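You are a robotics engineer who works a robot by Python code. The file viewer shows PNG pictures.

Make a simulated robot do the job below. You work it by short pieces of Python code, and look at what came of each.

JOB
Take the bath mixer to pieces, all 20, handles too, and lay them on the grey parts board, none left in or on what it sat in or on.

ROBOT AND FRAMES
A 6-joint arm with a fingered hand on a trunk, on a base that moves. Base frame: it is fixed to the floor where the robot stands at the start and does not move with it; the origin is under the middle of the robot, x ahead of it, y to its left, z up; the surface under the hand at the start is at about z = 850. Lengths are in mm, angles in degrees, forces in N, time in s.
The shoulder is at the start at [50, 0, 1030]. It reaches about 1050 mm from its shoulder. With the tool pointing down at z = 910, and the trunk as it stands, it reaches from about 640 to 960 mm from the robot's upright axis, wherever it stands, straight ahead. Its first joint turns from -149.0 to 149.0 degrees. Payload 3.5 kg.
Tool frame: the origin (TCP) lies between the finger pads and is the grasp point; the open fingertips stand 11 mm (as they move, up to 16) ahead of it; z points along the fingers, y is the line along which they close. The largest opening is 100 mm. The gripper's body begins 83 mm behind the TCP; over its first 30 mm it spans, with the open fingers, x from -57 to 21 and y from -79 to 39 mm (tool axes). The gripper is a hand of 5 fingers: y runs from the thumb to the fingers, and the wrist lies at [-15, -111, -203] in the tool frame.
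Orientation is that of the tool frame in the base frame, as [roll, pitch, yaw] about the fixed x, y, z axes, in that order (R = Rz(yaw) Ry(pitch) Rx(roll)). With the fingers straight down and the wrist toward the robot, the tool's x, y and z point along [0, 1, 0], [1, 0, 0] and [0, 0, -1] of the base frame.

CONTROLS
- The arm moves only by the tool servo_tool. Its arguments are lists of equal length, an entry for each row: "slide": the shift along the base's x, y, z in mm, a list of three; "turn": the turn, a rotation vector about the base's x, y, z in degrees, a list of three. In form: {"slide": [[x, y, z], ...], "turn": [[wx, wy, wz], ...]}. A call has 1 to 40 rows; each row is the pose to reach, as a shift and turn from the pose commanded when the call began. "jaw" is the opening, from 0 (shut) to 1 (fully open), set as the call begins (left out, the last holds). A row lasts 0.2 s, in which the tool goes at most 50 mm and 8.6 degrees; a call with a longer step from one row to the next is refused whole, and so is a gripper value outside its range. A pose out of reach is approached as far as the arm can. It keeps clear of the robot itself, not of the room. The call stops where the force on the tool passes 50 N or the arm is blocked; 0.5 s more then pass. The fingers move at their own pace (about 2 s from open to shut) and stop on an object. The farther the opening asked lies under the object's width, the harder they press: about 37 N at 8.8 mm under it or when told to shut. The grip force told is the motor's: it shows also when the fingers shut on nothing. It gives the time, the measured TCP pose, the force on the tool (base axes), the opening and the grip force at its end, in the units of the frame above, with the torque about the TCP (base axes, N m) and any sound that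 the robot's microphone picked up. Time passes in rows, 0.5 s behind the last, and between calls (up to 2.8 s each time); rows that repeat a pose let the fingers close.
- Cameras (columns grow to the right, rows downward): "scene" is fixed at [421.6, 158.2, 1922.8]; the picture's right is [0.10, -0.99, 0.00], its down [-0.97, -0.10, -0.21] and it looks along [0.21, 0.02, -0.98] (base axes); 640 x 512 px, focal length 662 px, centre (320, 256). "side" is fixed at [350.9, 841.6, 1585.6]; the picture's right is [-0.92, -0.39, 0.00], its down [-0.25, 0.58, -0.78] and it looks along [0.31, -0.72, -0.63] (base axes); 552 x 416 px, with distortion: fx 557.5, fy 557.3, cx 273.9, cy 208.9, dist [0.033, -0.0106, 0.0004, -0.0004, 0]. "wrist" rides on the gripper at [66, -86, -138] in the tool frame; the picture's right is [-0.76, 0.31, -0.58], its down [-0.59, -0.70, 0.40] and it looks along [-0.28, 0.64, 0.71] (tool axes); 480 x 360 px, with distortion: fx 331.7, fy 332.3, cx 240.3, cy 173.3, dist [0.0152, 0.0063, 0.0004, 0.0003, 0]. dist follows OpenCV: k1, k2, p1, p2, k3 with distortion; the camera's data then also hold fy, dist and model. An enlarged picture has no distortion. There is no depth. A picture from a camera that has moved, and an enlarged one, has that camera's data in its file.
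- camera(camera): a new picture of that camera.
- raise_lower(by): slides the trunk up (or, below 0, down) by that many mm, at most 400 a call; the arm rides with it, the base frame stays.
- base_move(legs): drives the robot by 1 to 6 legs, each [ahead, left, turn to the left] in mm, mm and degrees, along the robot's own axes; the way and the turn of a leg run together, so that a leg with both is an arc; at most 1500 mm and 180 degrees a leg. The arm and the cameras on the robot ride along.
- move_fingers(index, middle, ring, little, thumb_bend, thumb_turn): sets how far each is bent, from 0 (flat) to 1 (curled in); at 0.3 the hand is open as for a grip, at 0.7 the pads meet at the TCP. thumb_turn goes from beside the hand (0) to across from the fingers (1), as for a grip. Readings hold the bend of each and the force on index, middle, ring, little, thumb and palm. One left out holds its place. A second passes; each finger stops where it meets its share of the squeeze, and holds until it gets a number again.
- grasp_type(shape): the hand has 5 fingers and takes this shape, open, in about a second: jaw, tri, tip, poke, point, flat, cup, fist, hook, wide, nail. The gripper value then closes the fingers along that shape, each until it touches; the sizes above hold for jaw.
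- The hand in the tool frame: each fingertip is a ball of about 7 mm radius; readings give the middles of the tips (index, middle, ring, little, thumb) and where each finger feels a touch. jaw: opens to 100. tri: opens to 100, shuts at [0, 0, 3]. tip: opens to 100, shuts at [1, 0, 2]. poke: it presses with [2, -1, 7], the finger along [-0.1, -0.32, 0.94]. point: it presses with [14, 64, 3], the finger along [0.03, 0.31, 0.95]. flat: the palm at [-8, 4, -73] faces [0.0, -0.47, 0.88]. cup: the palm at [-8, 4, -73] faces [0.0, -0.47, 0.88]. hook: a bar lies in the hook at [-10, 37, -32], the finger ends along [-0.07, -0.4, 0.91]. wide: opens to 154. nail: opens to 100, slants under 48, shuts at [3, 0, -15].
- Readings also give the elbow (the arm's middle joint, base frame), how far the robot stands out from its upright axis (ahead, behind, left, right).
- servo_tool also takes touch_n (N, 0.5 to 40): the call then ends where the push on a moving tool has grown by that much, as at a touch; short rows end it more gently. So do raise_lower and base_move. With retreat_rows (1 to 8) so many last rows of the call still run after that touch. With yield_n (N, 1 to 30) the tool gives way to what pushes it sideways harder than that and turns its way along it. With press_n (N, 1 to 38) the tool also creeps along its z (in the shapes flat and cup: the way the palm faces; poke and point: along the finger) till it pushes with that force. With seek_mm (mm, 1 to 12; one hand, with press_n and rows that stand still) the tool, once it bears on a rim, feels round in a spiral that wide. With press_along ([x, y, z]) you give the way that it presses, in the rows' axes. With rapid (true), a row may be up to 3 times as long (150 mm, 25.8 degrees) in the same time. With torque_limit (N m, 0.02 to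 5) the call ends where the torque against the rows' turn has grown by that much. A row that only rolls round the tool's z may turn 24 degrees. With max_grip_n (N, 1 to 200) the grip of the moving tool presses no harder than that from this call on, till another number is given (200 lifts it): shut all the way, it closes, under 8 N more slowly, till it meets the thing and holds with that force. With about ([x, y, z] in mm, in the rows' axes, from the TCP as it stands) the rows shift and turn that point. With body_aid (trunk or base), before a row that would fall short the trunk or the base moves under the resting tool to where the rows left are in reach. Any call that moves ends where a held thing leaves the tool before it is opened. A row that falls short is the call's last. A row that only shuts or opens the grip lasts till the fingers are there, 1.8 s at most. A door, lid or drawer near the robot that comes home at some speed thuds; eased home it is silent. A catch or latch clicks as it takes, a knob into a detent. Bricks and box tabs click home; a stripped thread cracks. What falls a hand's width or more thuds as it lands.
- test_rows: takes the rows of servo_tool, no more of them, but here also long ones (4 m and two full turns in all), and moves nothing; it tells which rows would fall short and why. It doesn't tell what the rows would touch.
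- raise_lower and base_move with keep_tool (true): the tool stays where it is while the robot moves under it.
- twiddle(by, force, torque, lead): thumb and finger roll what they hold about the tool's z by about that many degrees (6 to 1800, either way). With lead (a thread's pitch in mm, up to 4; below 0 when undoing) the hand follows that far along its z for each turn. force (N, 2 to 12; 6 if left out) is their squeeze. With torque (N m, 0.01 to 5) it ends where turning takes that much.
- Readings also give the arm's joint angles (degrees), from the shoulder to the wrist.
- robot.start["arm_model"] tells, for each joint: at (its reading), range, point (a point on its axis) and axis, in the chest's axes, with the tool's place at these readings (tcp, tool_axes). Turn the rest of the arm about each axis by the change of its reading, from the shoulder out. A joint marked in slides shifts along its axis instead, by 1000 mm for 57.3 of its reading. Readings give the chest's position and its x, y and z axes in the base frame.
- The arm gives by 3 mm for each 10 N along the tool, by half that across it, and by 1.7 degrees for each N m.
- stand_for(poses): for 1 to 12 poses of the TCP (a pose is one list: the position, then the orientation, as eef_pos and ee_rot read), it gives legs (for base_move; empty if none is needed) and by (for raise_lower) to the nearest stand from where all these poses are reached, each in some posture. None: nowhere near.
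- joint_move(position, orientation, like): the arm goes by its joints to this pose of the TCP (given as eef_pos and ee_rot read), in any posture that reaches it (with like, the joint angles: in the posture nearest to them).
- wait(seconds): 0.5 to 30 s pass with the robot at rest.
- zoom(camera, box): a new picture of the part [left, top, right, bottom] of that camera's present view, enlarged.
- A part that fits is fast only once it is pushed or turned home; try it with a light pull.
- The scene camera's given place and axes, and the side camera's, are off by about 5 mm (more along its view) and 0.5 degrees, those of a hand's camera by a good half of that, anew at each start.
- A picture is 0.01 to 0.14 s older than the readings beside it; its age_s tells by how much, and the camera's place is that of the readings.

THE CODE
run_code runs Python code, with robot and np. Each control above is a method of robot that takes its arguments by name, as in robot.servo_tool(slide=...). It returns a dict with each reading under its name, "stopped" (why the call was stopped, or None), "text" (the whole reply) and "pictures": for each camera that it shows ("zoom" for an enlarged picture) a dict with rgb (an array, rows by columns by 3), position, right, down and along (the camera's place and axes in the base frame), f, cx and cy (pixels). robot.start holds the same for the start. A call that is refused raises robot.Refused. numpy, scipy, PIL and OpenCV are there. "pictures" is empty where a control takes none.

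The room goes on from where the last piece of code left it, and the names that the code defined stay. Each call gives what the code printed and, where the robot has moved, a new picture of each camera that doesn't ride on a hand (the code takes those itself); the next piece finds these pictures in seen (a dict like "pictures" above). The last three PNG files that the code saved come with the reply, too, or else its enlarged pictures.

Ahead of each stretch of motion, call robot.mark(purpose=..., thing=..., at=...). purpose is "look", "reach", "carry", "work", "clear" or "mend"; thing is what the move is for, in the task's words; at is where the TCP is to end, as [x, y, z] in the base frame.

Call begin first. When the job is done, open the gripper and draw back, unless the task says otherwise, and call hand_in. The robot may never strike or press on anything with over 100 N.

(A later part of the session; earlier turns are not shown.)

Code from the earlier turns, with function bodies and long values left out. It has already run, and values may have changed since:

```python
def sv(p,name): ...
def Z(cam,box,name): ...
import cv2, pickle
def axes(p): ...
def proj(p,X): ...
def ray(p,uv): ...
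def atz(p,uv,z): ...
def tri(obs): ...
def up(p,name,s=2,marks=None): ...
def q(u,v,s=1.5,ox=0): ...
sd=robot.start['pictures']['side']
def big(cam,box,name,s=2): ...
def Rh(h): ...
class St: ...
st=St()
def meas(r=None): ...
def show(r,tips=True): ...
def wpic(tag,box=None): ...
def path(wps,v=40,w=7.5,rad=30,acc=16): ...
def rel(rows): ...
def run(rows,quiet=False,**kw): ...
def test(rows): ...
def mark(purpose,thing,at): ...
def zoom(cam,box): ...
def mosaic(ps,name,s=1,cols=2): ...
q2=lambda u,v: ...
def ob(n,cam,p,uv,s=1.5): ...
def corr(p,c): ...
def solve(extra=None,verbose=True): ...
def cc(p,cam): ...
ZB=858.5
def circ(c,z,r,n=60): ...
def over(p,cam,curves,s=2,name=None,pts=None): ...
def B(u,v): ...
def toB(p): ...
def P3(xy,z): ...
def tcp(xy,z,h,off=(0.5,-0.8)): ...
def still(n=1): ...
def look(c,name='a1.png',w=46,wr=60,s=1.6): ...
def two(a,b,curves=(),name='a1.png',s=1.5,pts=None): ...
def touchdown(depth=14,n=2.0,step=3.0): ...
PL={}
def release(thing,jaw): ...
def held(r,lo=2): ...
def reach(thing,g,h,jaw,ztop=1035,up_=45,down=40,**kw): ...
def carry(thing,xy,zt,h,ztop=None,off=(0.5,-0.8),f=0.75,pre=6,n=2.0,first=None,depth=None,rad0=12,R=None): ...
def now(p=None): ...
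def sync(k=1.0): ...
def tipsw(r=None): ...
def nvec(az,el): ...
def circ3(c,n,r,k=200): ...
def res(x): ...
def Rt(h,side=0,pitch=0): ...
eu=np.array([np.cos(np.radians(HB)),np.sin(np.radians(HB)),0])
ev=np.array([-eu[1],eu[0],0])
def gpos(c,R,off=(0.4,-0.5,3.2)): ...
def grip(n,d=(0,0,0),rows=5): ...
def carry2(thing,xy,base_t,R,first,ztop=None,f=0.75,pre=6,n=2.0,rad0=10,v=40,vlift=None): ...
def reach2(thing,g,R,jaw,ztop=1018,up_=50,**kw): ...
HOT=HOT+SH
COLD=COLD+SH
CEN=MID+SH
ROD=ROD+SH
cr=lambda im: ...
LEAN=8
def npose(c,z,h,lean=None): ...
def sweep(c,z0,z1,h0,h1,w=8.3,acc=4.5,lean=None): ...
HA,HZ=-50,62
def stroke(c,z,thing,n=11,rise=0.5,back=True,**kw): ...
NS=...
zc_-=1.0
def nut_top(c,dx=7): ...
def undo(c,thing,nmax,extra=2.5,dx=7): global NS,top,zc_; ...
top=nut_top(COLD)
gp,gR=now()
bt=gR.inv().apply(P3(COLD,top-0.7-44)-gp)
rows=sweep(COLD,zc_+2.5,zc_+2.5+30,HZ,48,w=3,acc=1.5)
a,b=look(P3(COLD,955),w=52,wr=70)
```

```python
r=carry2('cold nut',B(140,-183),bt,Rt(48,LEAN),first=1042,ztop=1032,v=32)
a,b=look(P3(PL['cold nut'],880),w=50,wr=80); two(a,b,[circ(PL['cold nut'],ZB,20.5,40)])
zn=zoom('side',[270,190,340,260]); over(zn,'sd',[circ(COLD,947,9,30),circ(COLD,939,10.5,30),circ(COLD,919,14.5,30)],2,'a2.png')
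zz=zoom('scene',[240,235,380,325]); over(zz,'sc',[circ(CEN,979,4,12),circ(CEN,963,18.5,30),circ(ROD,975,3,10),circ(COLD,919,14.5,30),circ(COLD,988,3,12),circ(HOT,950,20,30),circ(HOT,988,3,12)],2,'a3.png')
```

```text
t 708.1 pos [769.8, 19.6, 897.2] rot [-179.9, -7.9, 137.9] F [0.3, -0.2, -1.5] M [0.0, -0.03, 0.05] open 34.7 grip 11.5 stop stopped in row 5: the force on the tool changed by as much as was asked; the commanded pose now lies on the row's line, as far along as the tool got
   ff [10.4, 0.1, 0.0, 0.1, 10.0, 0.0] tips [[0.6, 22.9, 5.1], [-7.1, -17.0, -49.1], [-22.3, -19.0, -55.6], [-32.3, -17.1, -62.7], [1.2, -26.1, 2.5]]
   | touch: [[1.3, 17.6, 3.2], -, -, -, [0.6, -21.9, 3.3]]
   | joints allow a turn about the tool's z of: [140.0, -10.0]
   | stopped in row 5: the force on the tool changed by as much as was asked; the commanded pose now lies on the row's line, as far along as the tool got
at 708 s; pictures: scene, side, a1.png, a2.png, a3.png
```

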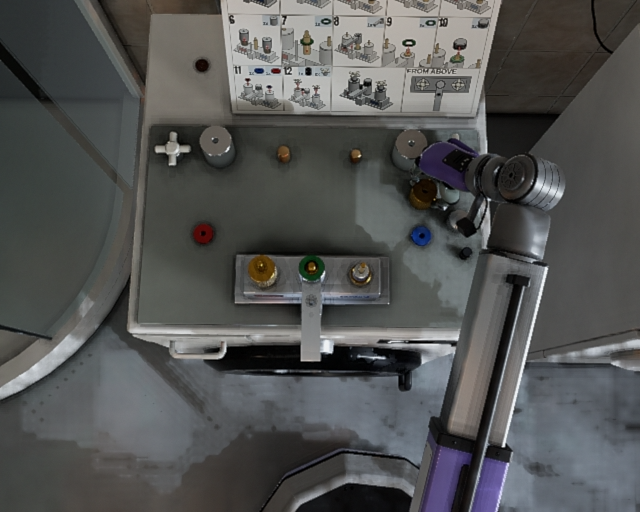

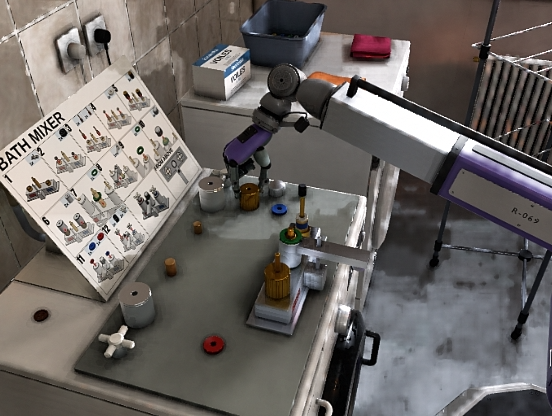

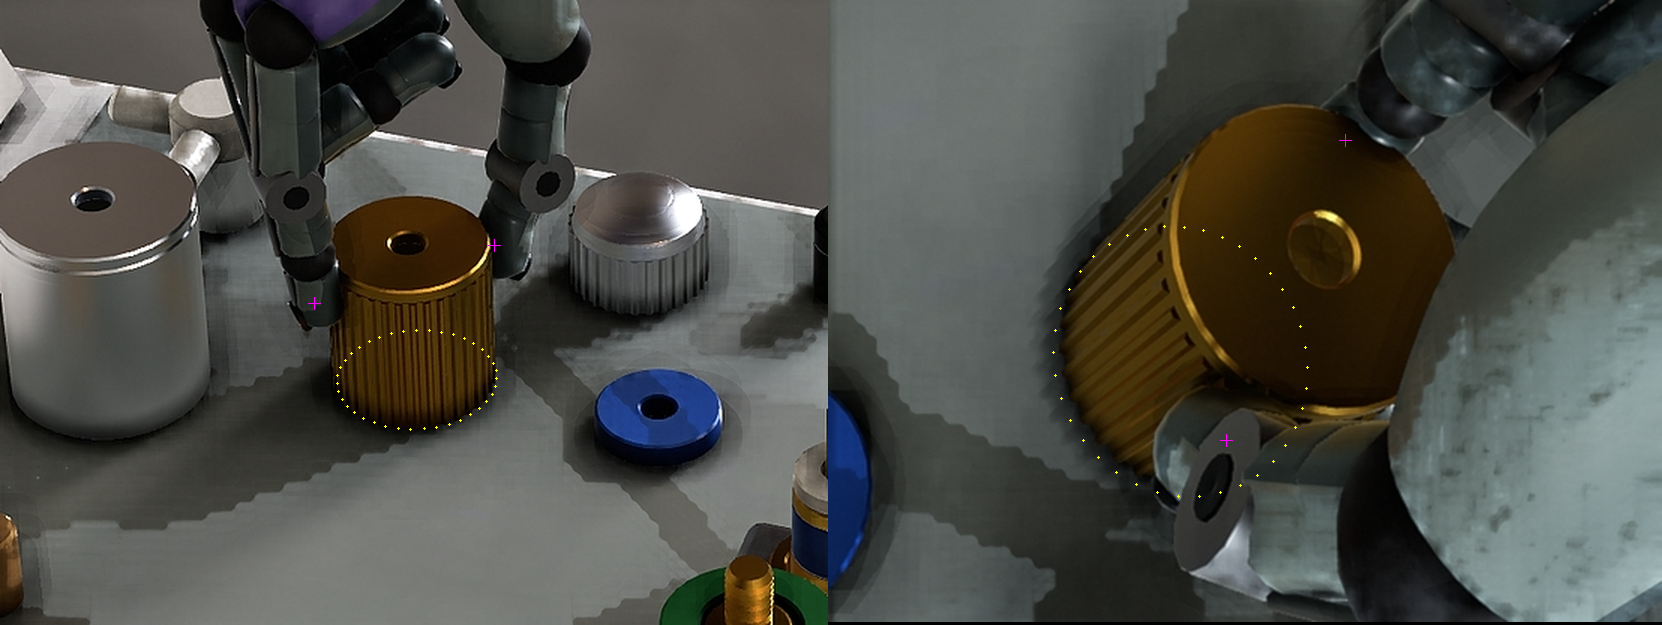

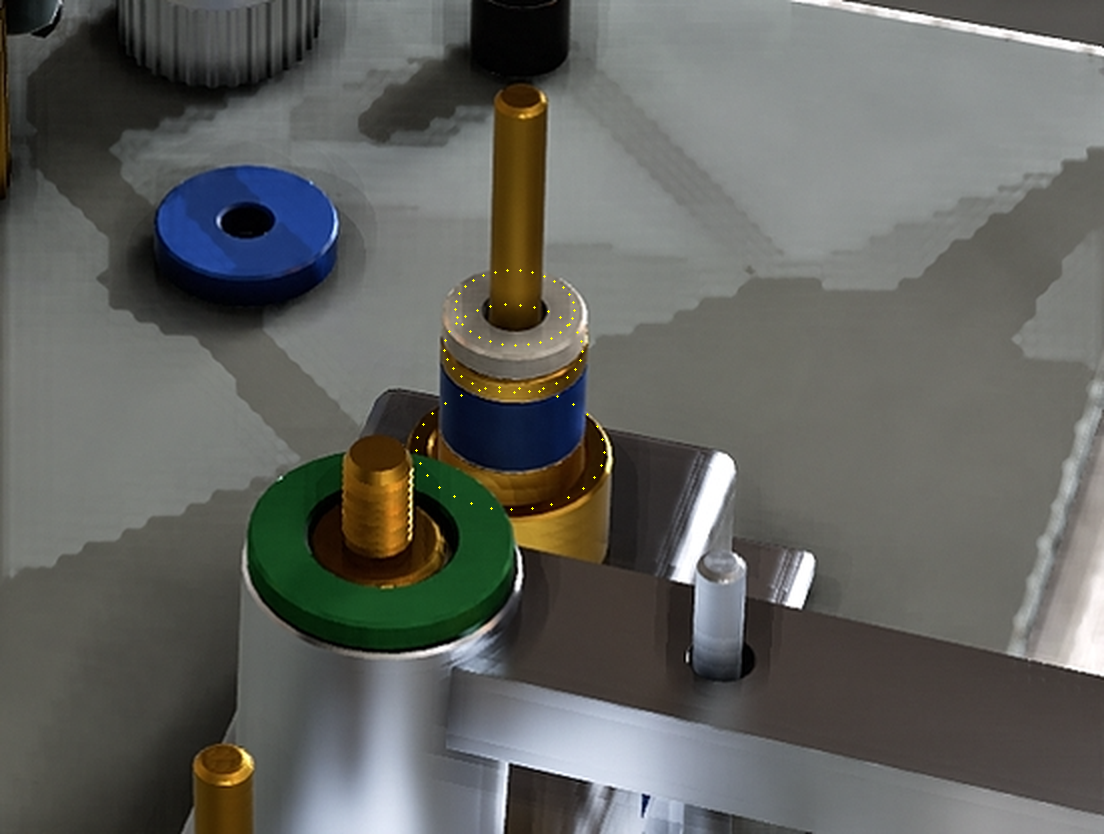

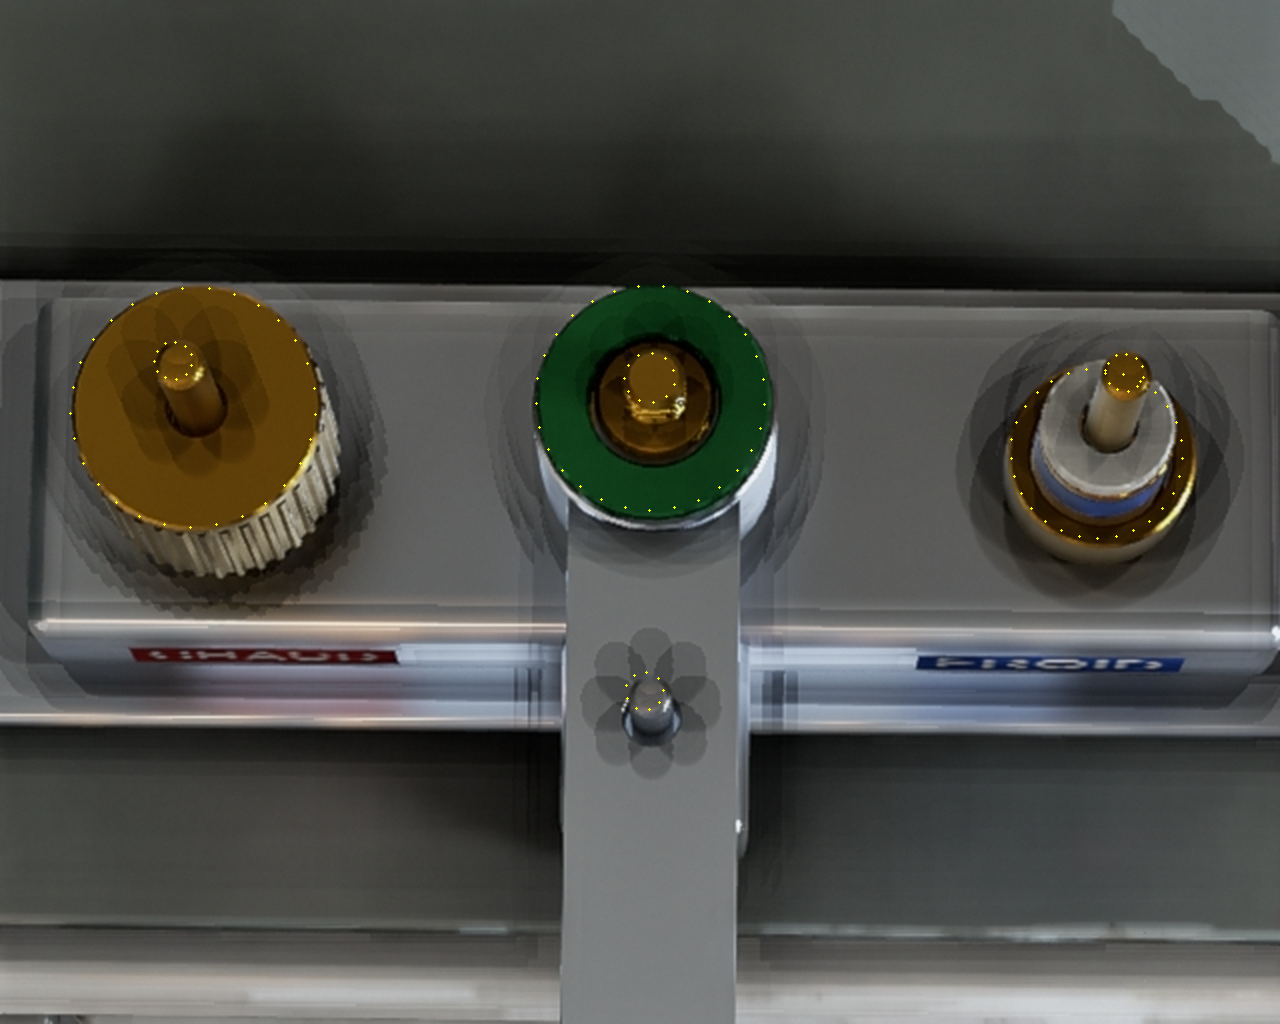

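```python
HOT=HOT+0.1*eu[:2]-0.5*ev[:2]; CEN=CEN+0.3*eu[:2]-0.5*ev[:2]; COLD=COLD+0.5*eu[:2]-0.4*ev[:2]; ROD=ROD+0.2*eu[:2]-0.6*ev[:2]
release('cold nut',0.50)
g,Rg=npose(HOT,940,HA)
mark('reach','hot nut',g); p0=st.p.copy()
rows=path([(p0+[0,0,55],None),(P3(0.65*p0[:2]+0.35*g[:2],1020),Rt(20,LEAN)),(P3(g[:2],1018),Rg),(g,None)],rad=[25,70,20],acc=(16,8))
print(robot.test_rows(**rel(rows))['text'][:200])
r=run(rows,jaw=0.53); e=(now()[0]+meas()[0])/2-g; print(e)
a,b=look(P3(HOT,950),w=46,wr=70); two(a,b,[circ(HOT,950,20,40)])
print(nut_top(HOT),nut_top(HOT,-7))
```

```text
every row is in reach
fingertips at the last pose, as now bent (base frame): [[620.0, 234.0, 937.0], [581.0, 258.0, 973.0], [566.0, 252.0, 980.0], [559.0, 244.0, 986.0], [579.0, 283.0, 938.0]]
t 714.8 pos [598.8, 257.5, 941.4] rot [179.5, -8.1, 40.0] F [-0.2, -0.2, 0.1] M [0.04, 0.0, -0.01] open 53.0 grip 0.1 stop None
   ff [0.0, 0.1, 0.1, 0.0, 0.1, 0.1] tips [[-0.5, 33.2, 3.1], [-9.5, -12.3, -32.6], [-22.9, -16.6, -41.0], [-33.7, -16.5, -48.8], [0.4, -34.0, 3.1]]
   | joints allow a turn about the tool's z of: [30.0, -130.0]
[-1.23 -1.21 -1.77]
943.3999999999928 950.8999999999945
at 715 s; pictures: scene, side, a1.png
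```

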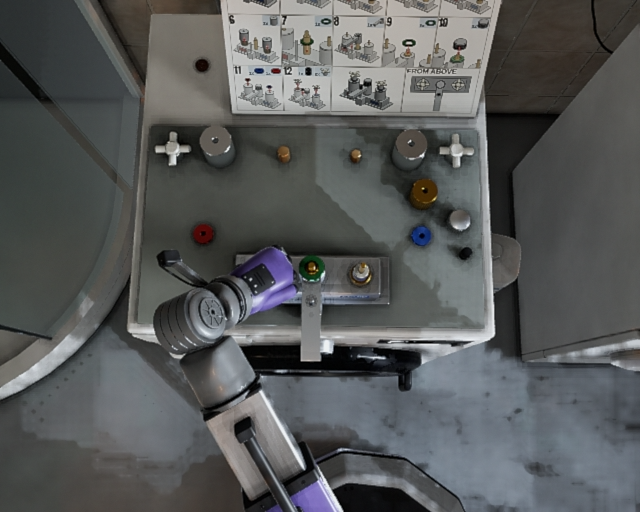

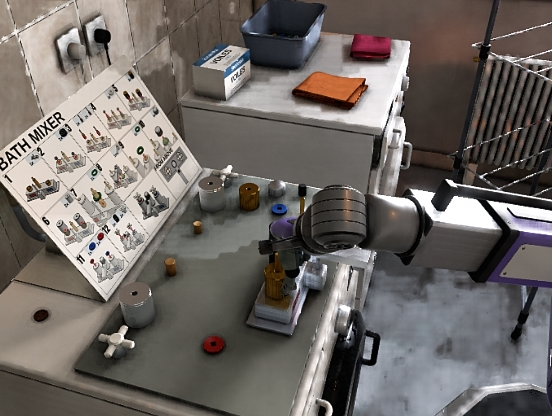

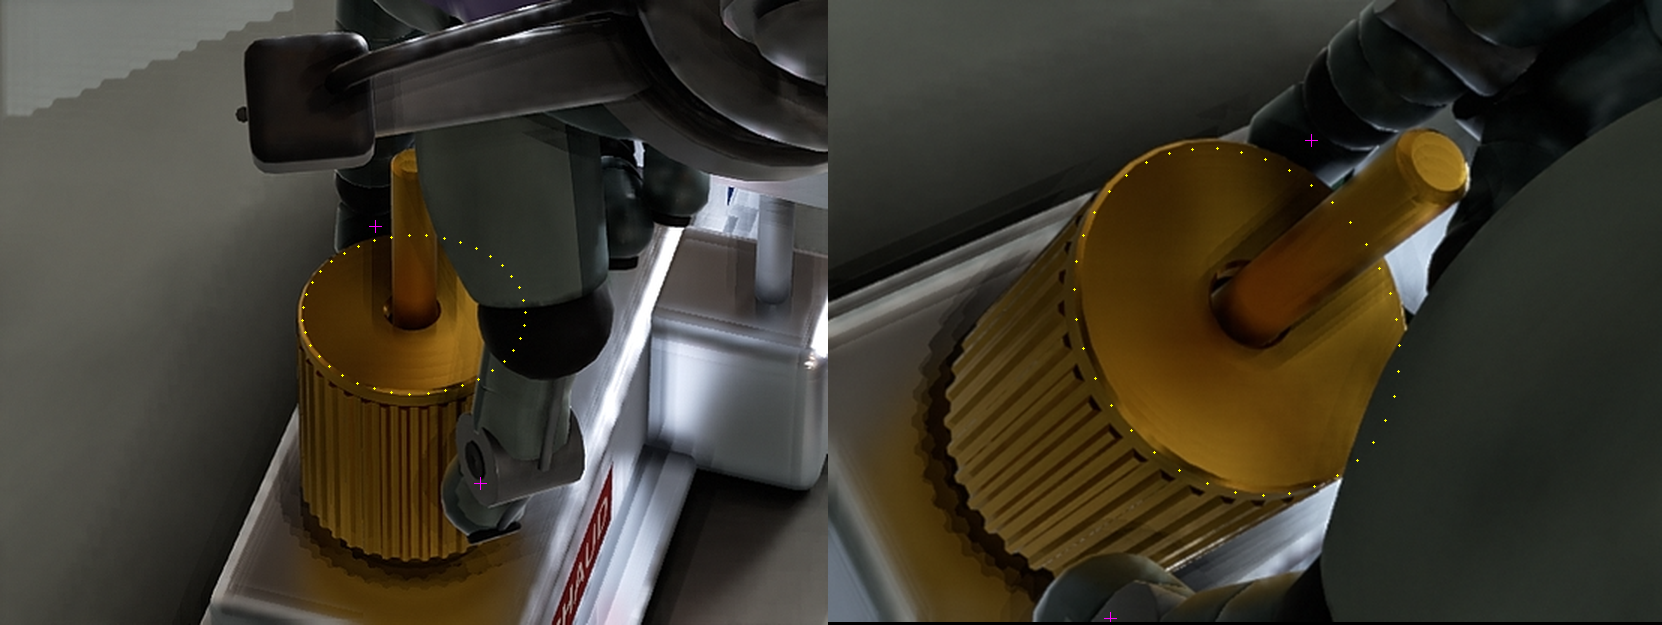

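```python
st.p=st.p+0.9*e
mark('work','hot nut',g)
r=grip(27,g-st.p)
rows=sweep(HOT,940,940.5,HA,HZ,w=7,acc=2)
r=run(rows,torque_limit=0.9)
a,b=look(P3(HOT,950),w=46,wr=70); two(a,b,[circ(HOT,950,20,40),circ(CEN,963,18.5,30)])
print(nut_top(HOT),nut_top(HOT,-7))
```

```text
t 717.4 pos [600.1, 259.9, 941.6] rot [179.6, -8.1, 39.9] F [2.5, -0.9, 0.5] M [0.0, 0.01, 0.05] open 24.6 grip 27.0 stop None
   ff [29.5, 0.0, 0.0, 0.1, 26.9, 0.0] tips [[1.2, 22.0, 3.7], [-8.6, -16.7, -47.1], [-22.6, -19.2, -54.4], [-32.1, -17.9, -61.7], [-1.0, -24.8, 2.4]]
   | mean force: [2.28, -1.36, 0.1]
   | touch: [[0.9, 18.9, 3.3], -, -, -, [0.1, -20.5, 3.5]]
   | joints allow a turn about the tool's z of: [30.0, -130.0]
t 721.6 pos [603.4, 261.1, 942.6] rot [179.7, -8.1, 152.1] F [1.8, 1.3, -2.3] M [-0.03, 0.03, -0.01] open 24.3 grip 26.7 stop None
   ff [29.1, 0.1, 0.1, 0.0, 26.8, 0.1] tips [[0.1, 22.2, 4.2], [-9.0, -15.0, -48.9], [-22.5, -19.6, -54.6], [-32.1, -17.9, -61.7], [0.0, -25.3, 3.2]]
   | touch: [[0.3, 18.8, 0.9], -, -, -, [0.0, -20.0, 3.2]]
   | joints allow a turn about the tool's z of: [120.0, -20.0]
950.6999999999945 950.8999999999945
at 722 s; pictures: scene, side, a1.png
```

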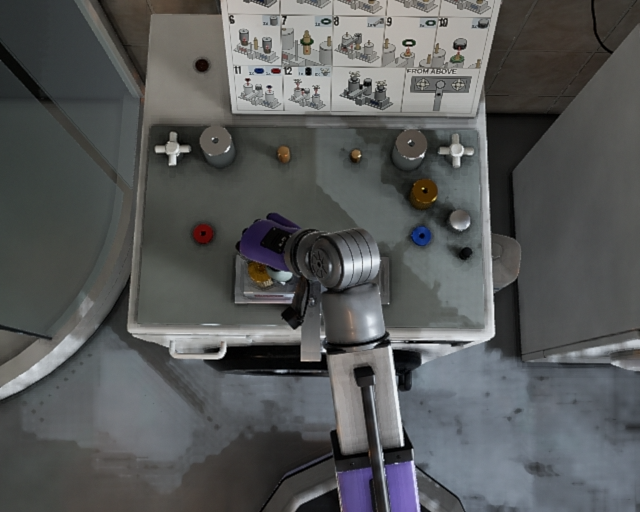

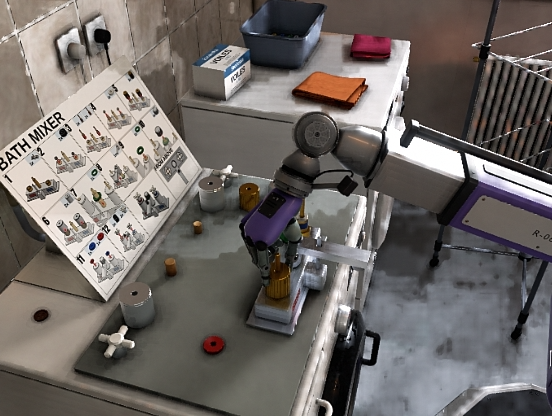

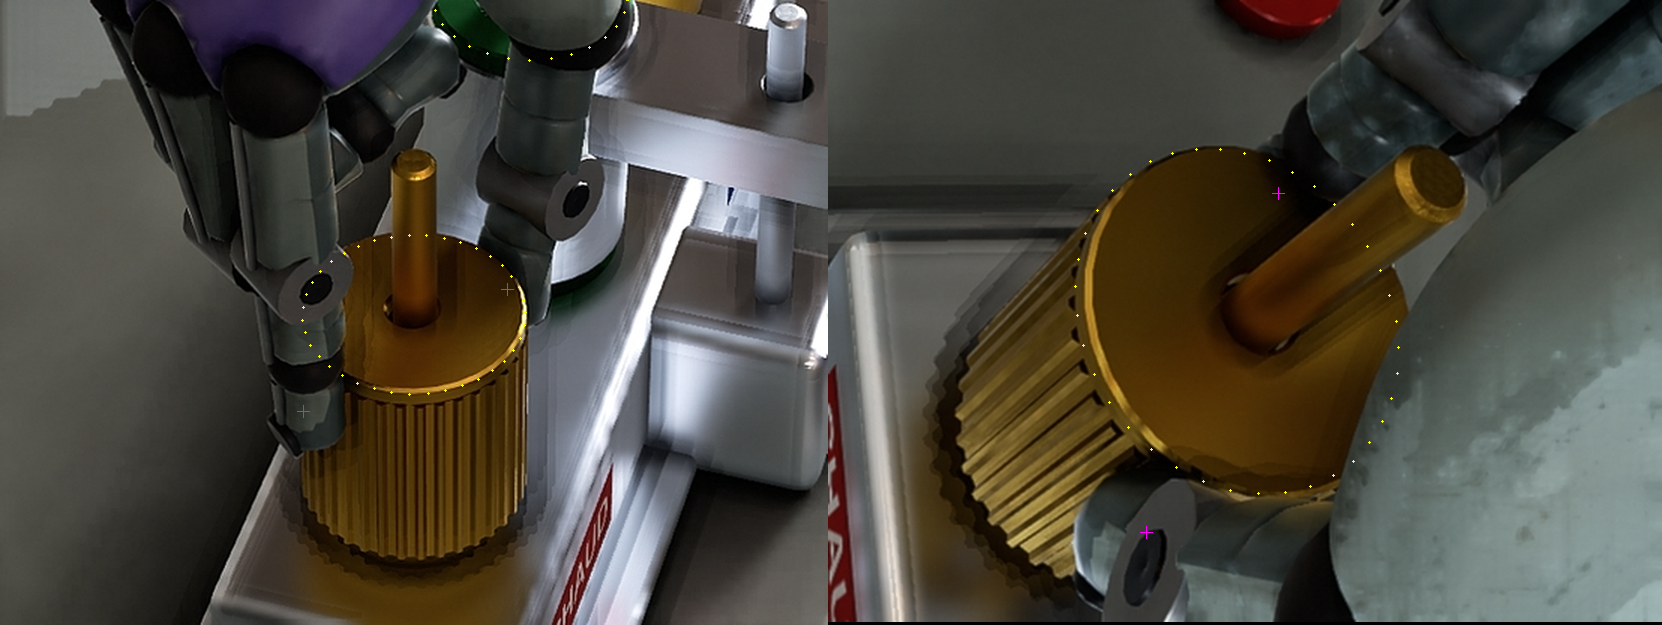

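```python
zc_=940.7; NS=1; top=nut_top(HOT)
def stroke2(c,z,thing,h_from,ha,hz,n=11,rise=0.5):
    rows=sweep(c,z,z,h_from,ha); mark('work',thing,rows[-1][0])
    r=run(still(1)+rows,jaw=0.51,quiet=True); e=np.array(r['eef_pos'])-rows[-1][0]
    if r['stopped'] or max(r['finger forces'])>0.6: show(r); r['stopped']=r['stopped'] or 'touch'; return r
    rows=sweep(c,z,z+rise,ha,hz); mark('work',thing,rows[-1][0])
    r=run(still(3)+rows,jaw=0.0,max_grip_n=n,quiet=True)
    print('e0',e,'e1',np.array(r['eef_pos'])-rows[-1][0],'F',r['contact_force'],'M',r['moment'][2],'ff',r['finger forces'],r['stopped'],[l for l in r['text'].split('\n') if 'heard' in l])
    return r
hf=HZ
for i in range(9):
    r=stroke2(HOT,zc_,'hot nut',hf,-60,66,rise=0.55); hf=66; zc_+=0.52; NS+=1
    t=nut_top(HOT); print('   stroke',NS,'top',t)
    if r['stopped'] or t is None or t-top<0.05: top=t; break
    top=t
a,b=look(P3(HOT,950),w=46,wr=70); two(a,b,[circ(HOT,950,20,40),circ(CEN,963,18.5,30)])
```

```text
e0 [0.42 2.27 0.64] e1 [-1.19 -1.73  0.29] F [0.2, -3.4, 3.1] M -0.04 ff [9.5, 0.1, 0.1, 0.0, 13.1, 0.0] None []
   stroke 2 top 951.0999999999946
e0 [-1.18  1.47 -0.48] e1 [-0.29 -0.33  0.47] F [1.1, -1.8, 1.9] M -0.01 ff [3.6, 0.0, 0.1, 0.0, 4.3, 0.2] None []
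   stroke 3 top 951.6999999999947
e0 [ 1.52  1.57 -1.  ] e1 [ 1.21  2.07 -0.15] F [2.3, 3.0, -0.5] M -0.03 ff [12.3, 0.1, 0.1, 0.1, 8.5, 0.1] None []
   stroke 4 top 951.9999999999948
e0 [ 1.22 -0.43  0.78] e1 [1.21 2.37 0.13] F [3.4, 1.7, 1.4] M -0.05 ff [11.9, 0.0, 0.0, 0.0, 9.5, 0.0] None []
   stroke 5 top 952.5999999999949
e0 [1.92 0.27 0.86] e1 [0.61 0.87 0.01] F [-0.1, -1.5, -0.3] M -0.02 ff [4.4, 0.0, 0.1, 0.0, 6.0, 0.1] None []
   stroke 6 top 952.999999999995
e0 [-0.58 -0.43 -0.16] e1 [0.91 1.37 0.29] F [1.6, -0.3, -1.7] M -0.08 ff [10.7, 0.0, 0.0, 0.0, 9.6, 0.0] None []
   stroke 7 top 953.5999999999951
e0 [1.42 1.67 0.62] e1 [1.11 0.67 0.27] F [1.4, 2.7, 0.3] M -0.03 ff [11.4, 0.0, 0.0, 0.1, 8.8, 0.0] None []
   stroke 8 top 953.9999999999952
e0 [-0.28  0.87  1.1 ] e1 [0.41 1.77 0.45] F [2.5, 0.9, 2.8] M -0.06 ff [11.7, 0.0, 0.0, 0.0, 10.4, 0.1] None []
   stroke 9 top 954.5999999999954
e0 [-1.18  0.07  0.98] e1 [3.31 0.27 0.93] F [6.4, 0.9, -0.2] M -0.04 ff [12.7, 0.0, 0.1, 0.0, 9.3, 0.1] None []
   stroke 10 top 954.9999999999955
at 824 s; pictures: scene, side, a1.png
```

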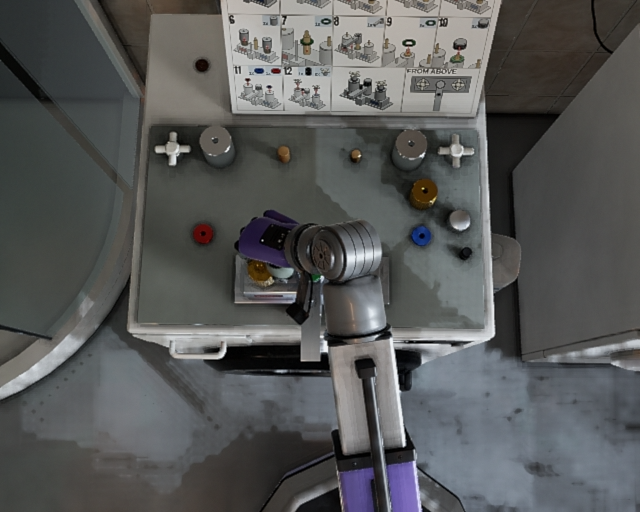

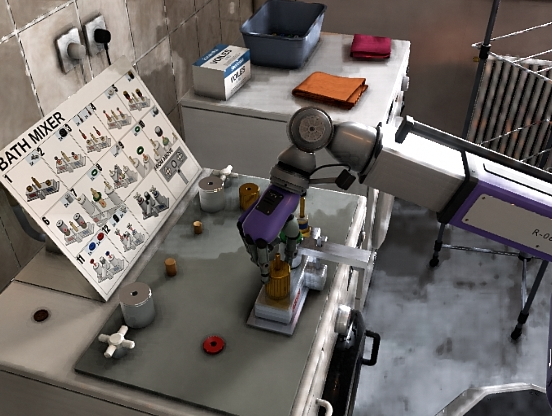

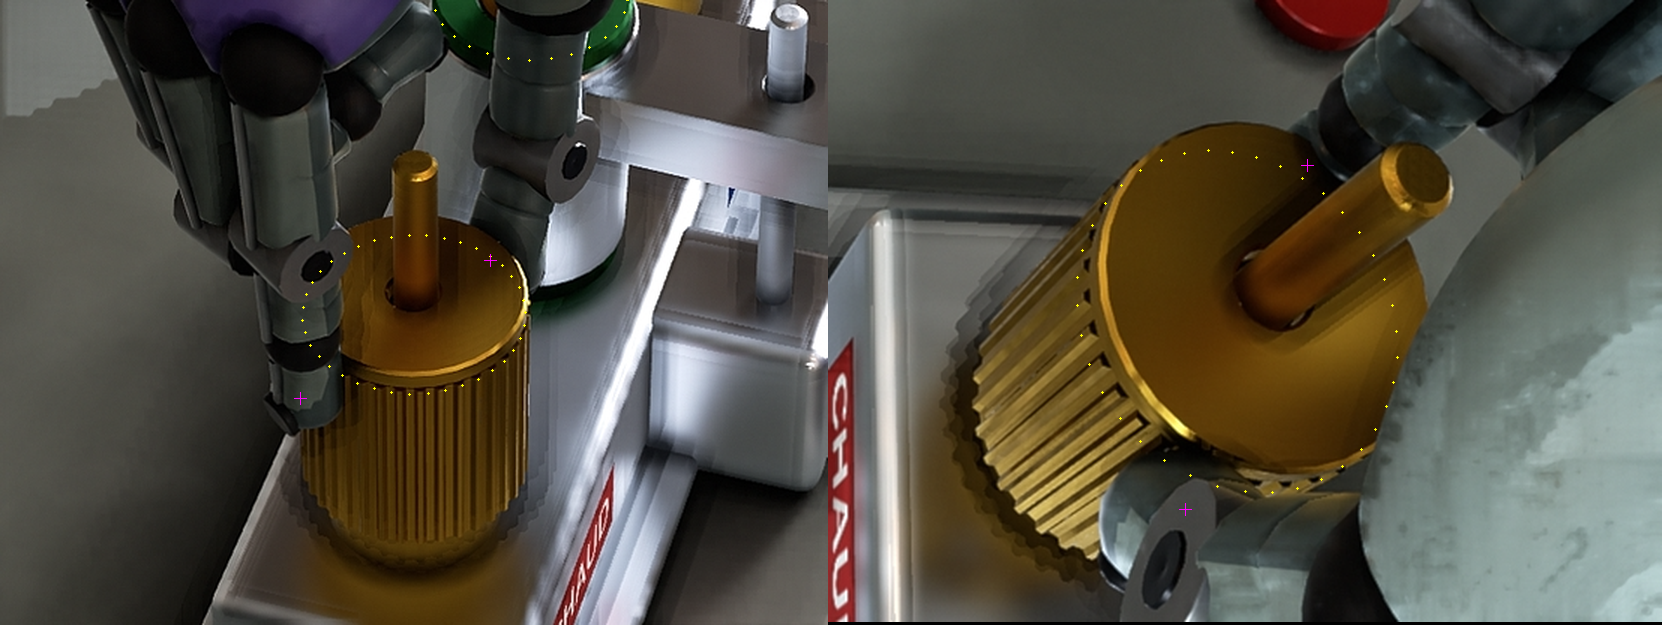

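```python
for i in range(6):
    ex=0 if i==0 else 2.5
    r=stroke2(HOT,zc_,'hot nut',66,-60,66,rise=0.55+ex); zc_+=0.5; NS+=1
    t=nut_top(HOT); print('   stroke',NS,'top',t)
    if r['stopped'] or t is None or t-top<0.05 or t-top>1.3: top=t; break
    top=t
a,b=look(P3(HOT,950),w=46,wr=70); two(a,b,[circ(HOT,950,20,40),circ(CEN,963,18.5,30)])
```

```text
e0 [-1.18  1.27  0.96] e1 [-0.19  1.27  1.01] F [3.2, 2.8, -0.4] M -0.04 ff [12.6, 0.1, 0.1, 0.0, 9.5, 0.0] None []
   stroke 11 top 955.5999999999956
e0 [0.12 1.47 1.96] e1 [0.61 0.87 0.21] F [0.2, -0.3, -1.8] M 0.0 ff [9.2, 0.0, 0.1, 0.0, 9.1, 0.1] None []
   stroke 12 top 957.8999999999961
at 846 s; pictures: scene, side, a1.png
```

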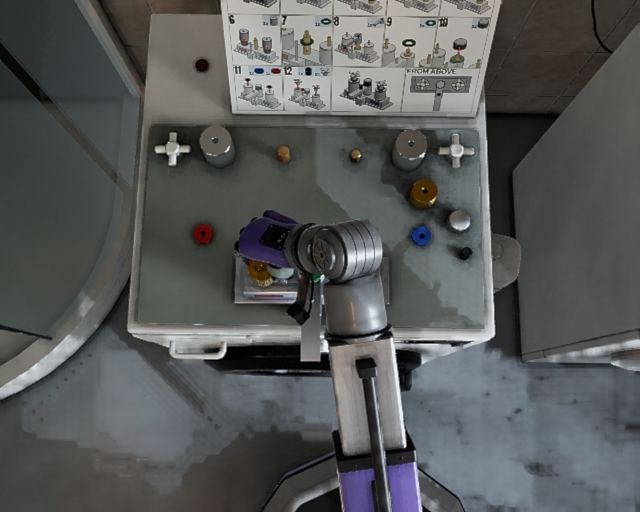

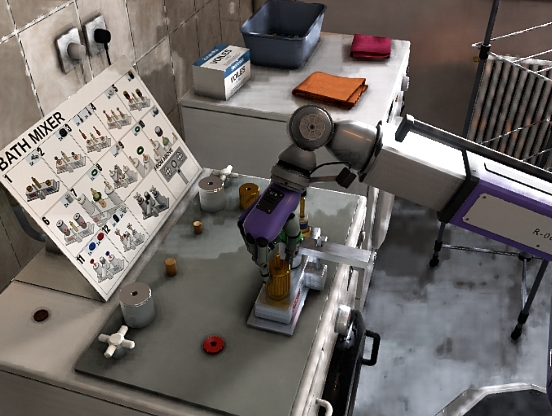

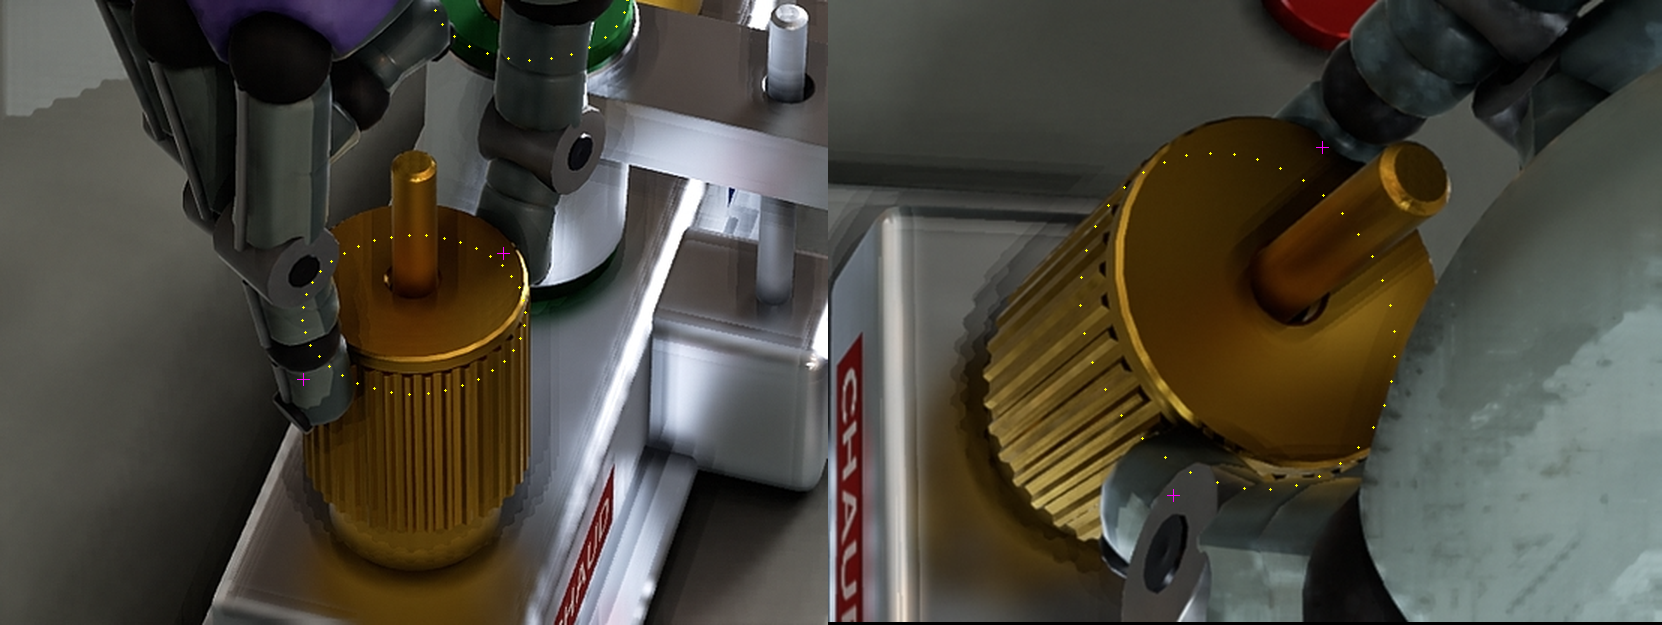

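```python
gp,gR=now(); bt=gR.inv().apply(P3(HOT,top-0.4-44)-gp); print(bt)
rows=sweep(HOT,zc_+2.5,zc_+2.5+25,66,54,w=3,acc=1.5)
mark('work','hot nut',rows[-1][0])
r=run(rows,touch_n=6)
if not r['stopped'] and held(r,6):
    r=carry2('hot nut',B(140,183),bt,Rt(22,LEAN),first=1042,ztop=1032,v=32)
a,b=look(P3(PL['hot nut'],880),w=50,wr=80); two(a,b,[circ(PL['hot nut'],ZB,20.5,40)])
```

```text
[-3.82 -3.11 38.46]
t 847.8 pos [604.5, 260.7, 976.3] rot [180.0, -8.2, 144.1] F [0.3, -0.7, -2.8] M [0.01, 0.0, -0.01] open 37.5 grip 10.7 stop None
   ff [9.0, 0.0, 0.0, 0.0, 9.2, 0.1] tips [[0.3, 22.8, 2.0], [-7.6, -15.6, -49.1], [-23.2, -18.4, -54.8], [-31.8, -16.5, -62.6], [0.8, -25.7, 2.8]]
   | touch: [[1.2, 19.1, 1.7], -, -, -, [-0.1, -19.5, 2.0]]
   | joints allow a turn about the tool's z of: [110.0, -20.0]
t 852.5 pos [731.9, 382.0, 896.7] rot [179.6, -8.4, 112.2] F [0.0, -0.2, 0.1] M [0.0, 0.04, 0.02] open 37.6 grip 10.9 stop stopped in row 4: the force on the tool changed by as much as was asked; the commanded pose now lies on the row's line, as far along as the tool got
   ff [10.0, 0.1, 0.0, 0.0, 9.4, 0.1] tips [[0.0, 23.2, 3.7], [-7.6, -15.6, -49.1], [-23.2, -18.4, -54.8], [-31.8, -16.5, -62.6], [-0.7, -24.8, 2.3]]
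   | touch: [[0.5, 18.6, 1.9], -, -, -, [-0.9, -20.2, 2.2]]
   | joints allow a turn about the tool's z of: [100.0, -70.0]
   | stopped in row 4: the force on the tool changed by as much as was asked; the commanded pose now lies on the row's line, as far along as the tool got
at 852 s; pictures: scene, side, a1.png
```

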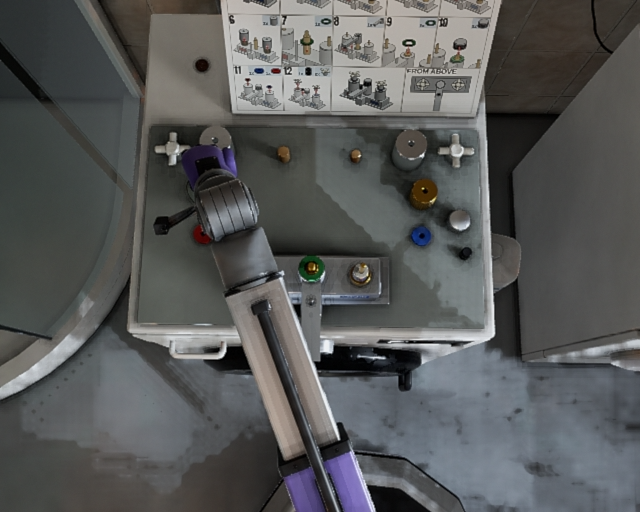

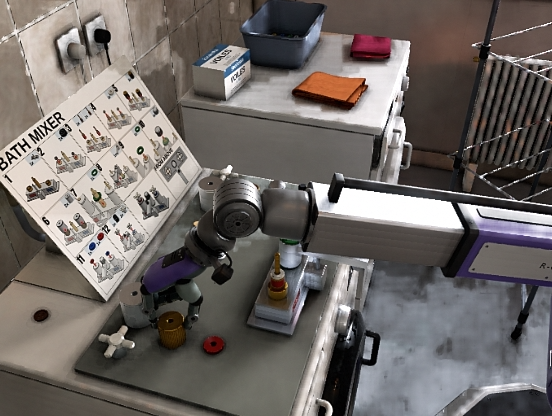

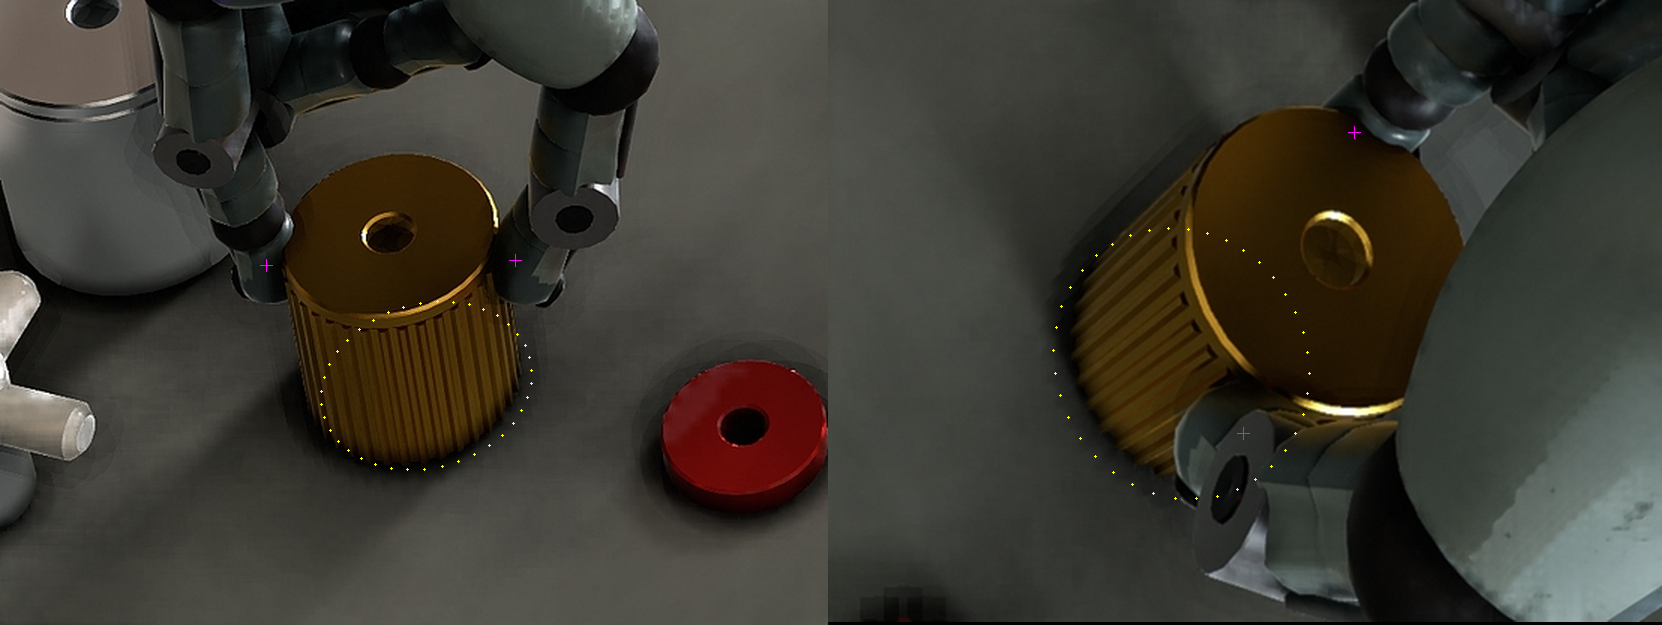

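```python
zn=zoom('side',[250,248,310,308]); over(zn,'sd',[circ(HOT,946,11,30),circ(HOT,942,11,30),circ(HOT,919,15.5,30),circ(HOT,988,3,10)],2,'a2.png')
release('hot nut',0.50)
Rw=Rt(22,LEAN)
g=gpos(P3(HOT,945),Rw,(0.3,-0.5,3.0))
e=reach2('hot white washer',g,Rw,0.31); show(st.last)
def look2(c,w=30,wr=42): return look(c,w=w,wr=wr)
a,b=look2(P3(HOT,946)); two(a,b,[circ(HOT,946,11,30)])
print(tipsw())
```

```text
error [ 1.55 -0.21  0.37]
t 856.8 pos [602.7, 259.2, 948.5] rot [-179.8, -7.6, 112.1] F [0.1, 0.0, 0.1] M [-0.05, 0.02, 0.0] open 33.2 grip 0.1 stop None
   ff [0.1, 0.0, 0.0, 0.0, 0.1, 0.1] tips [[-0.1, 22.9, 3.7], [-8.6, -11.7, -32.0], [-24.4, -15.3, -41.0], [-33.1, -16.1, -48.9], [-0.5, -24.3, 3.2]]
   | joints allow a turn about the tool's z of: [90.0, -60.0]
[[624.24 267.39 944.29]
 [580.64 249.31 944.99]]
at 857 s; pictures: scene, side, a2.png, a1.png
```

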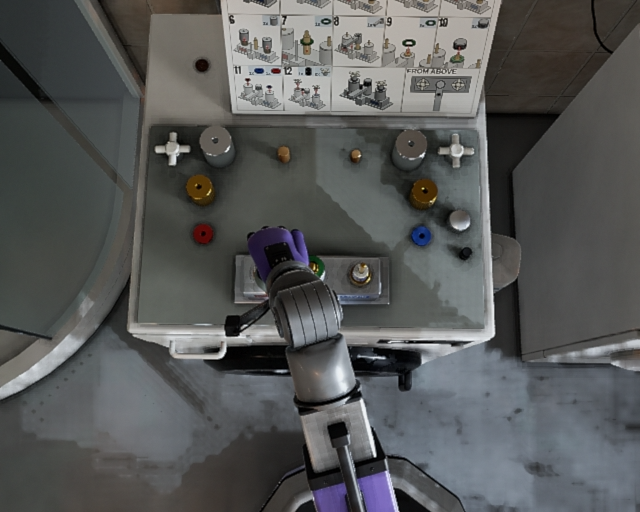

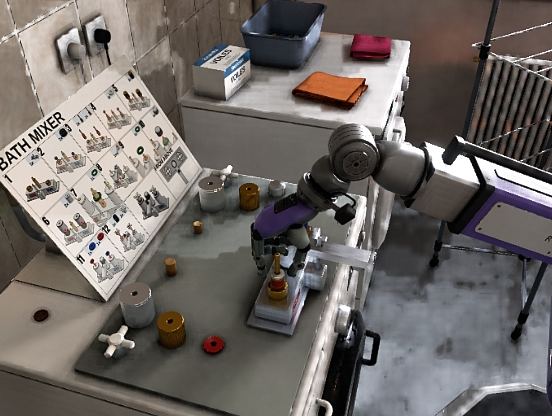

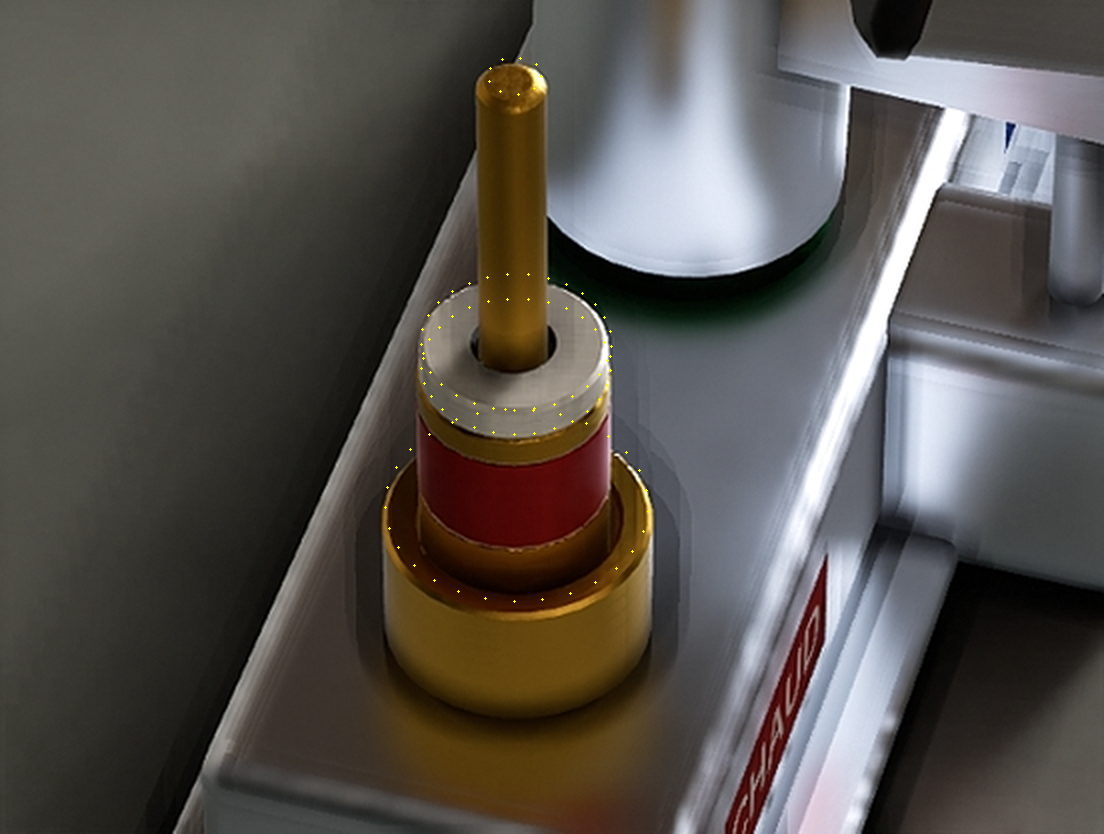

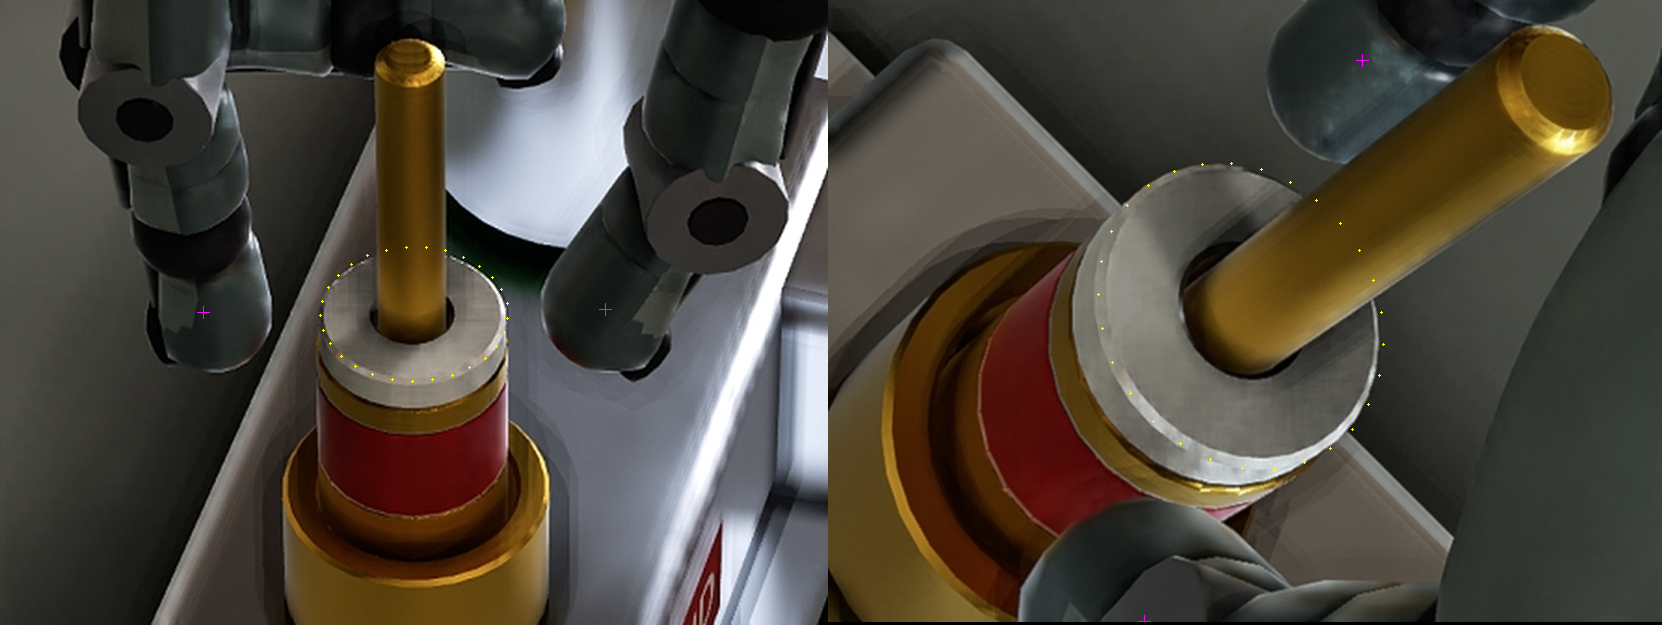

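```python
xh=Rh(22).apply([1,0,0]); yh=Rh(22).apply([0,1,0])
r=grip(8,1.3*xh-0.5*yh+[0,0,-0.6]); gp,gR=now(); print(gp,tipsw())
mark('work','hot white washer',st.p+[0,0,18])
if held(r,3): r=run(path([(st.p+[0,0,18],None)],v=8,acc=4))
a,b=look2(P3(HOT,955)); two(a,b,[circ(HOT,941,11,30)])
```

```text
t 858.3 pos [601.1, 261.0, 948.4] rot [-179.6, -7.6, 111.9] F [-0.5, 0.0, 0.2] M [0.0, 0.01, -0.01] open 23.6 grip 8.1 stop None
   ff [5.2, 0.0, 0.0, 0.1, 5.5, 0.0] tips [[0.8, 15.9, 3.3], [-8.4, -14.0, -36.9], [-24.2, -17.5, -44.7], [-31.9, -16.9, -53.9], [1.2, -15.1, 1.2]]
   | mean force: [-0.02, -0.07, -0.27]
   | touch: [[-0.2, 11.6, 3.2], -, -, -, [0.9, -8.7, 1.8]]
   | joints allow a turn about the tool's z of: [90.0, -60.0]
[602.67 259.13 947.33] [[616.93 266.2  944.04]
 [588.15 254.74 946.42]]
t 859.7 pos [603.4, 260.3, 966.3] rot [-179.6, -7.6, 111.9] F [-0.8, -0.5, 0.3] M [0.01, -0.01, 0.0] open 22.9 grip 8.1 stop None
   ff [5.9, 0.0, 0.0, 0.0, 6.1, 0.0] tips [[0.8, 15.9, 3.3], [-8.0, -14.9, -48.7], [-22.4, -19.2, -54.9], [-32.1, -17.3, -63.4], [0.1, -14.5, 1.3]]
   | touch: [[0.0, 11.8, 3.1], -, -, -, [-0.7, -9.3, 1.8]]
   | joints allow a turn about the tool's z of: [90.0, -60.0]
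at 860 s; pictures: scene, side, a1.png
```

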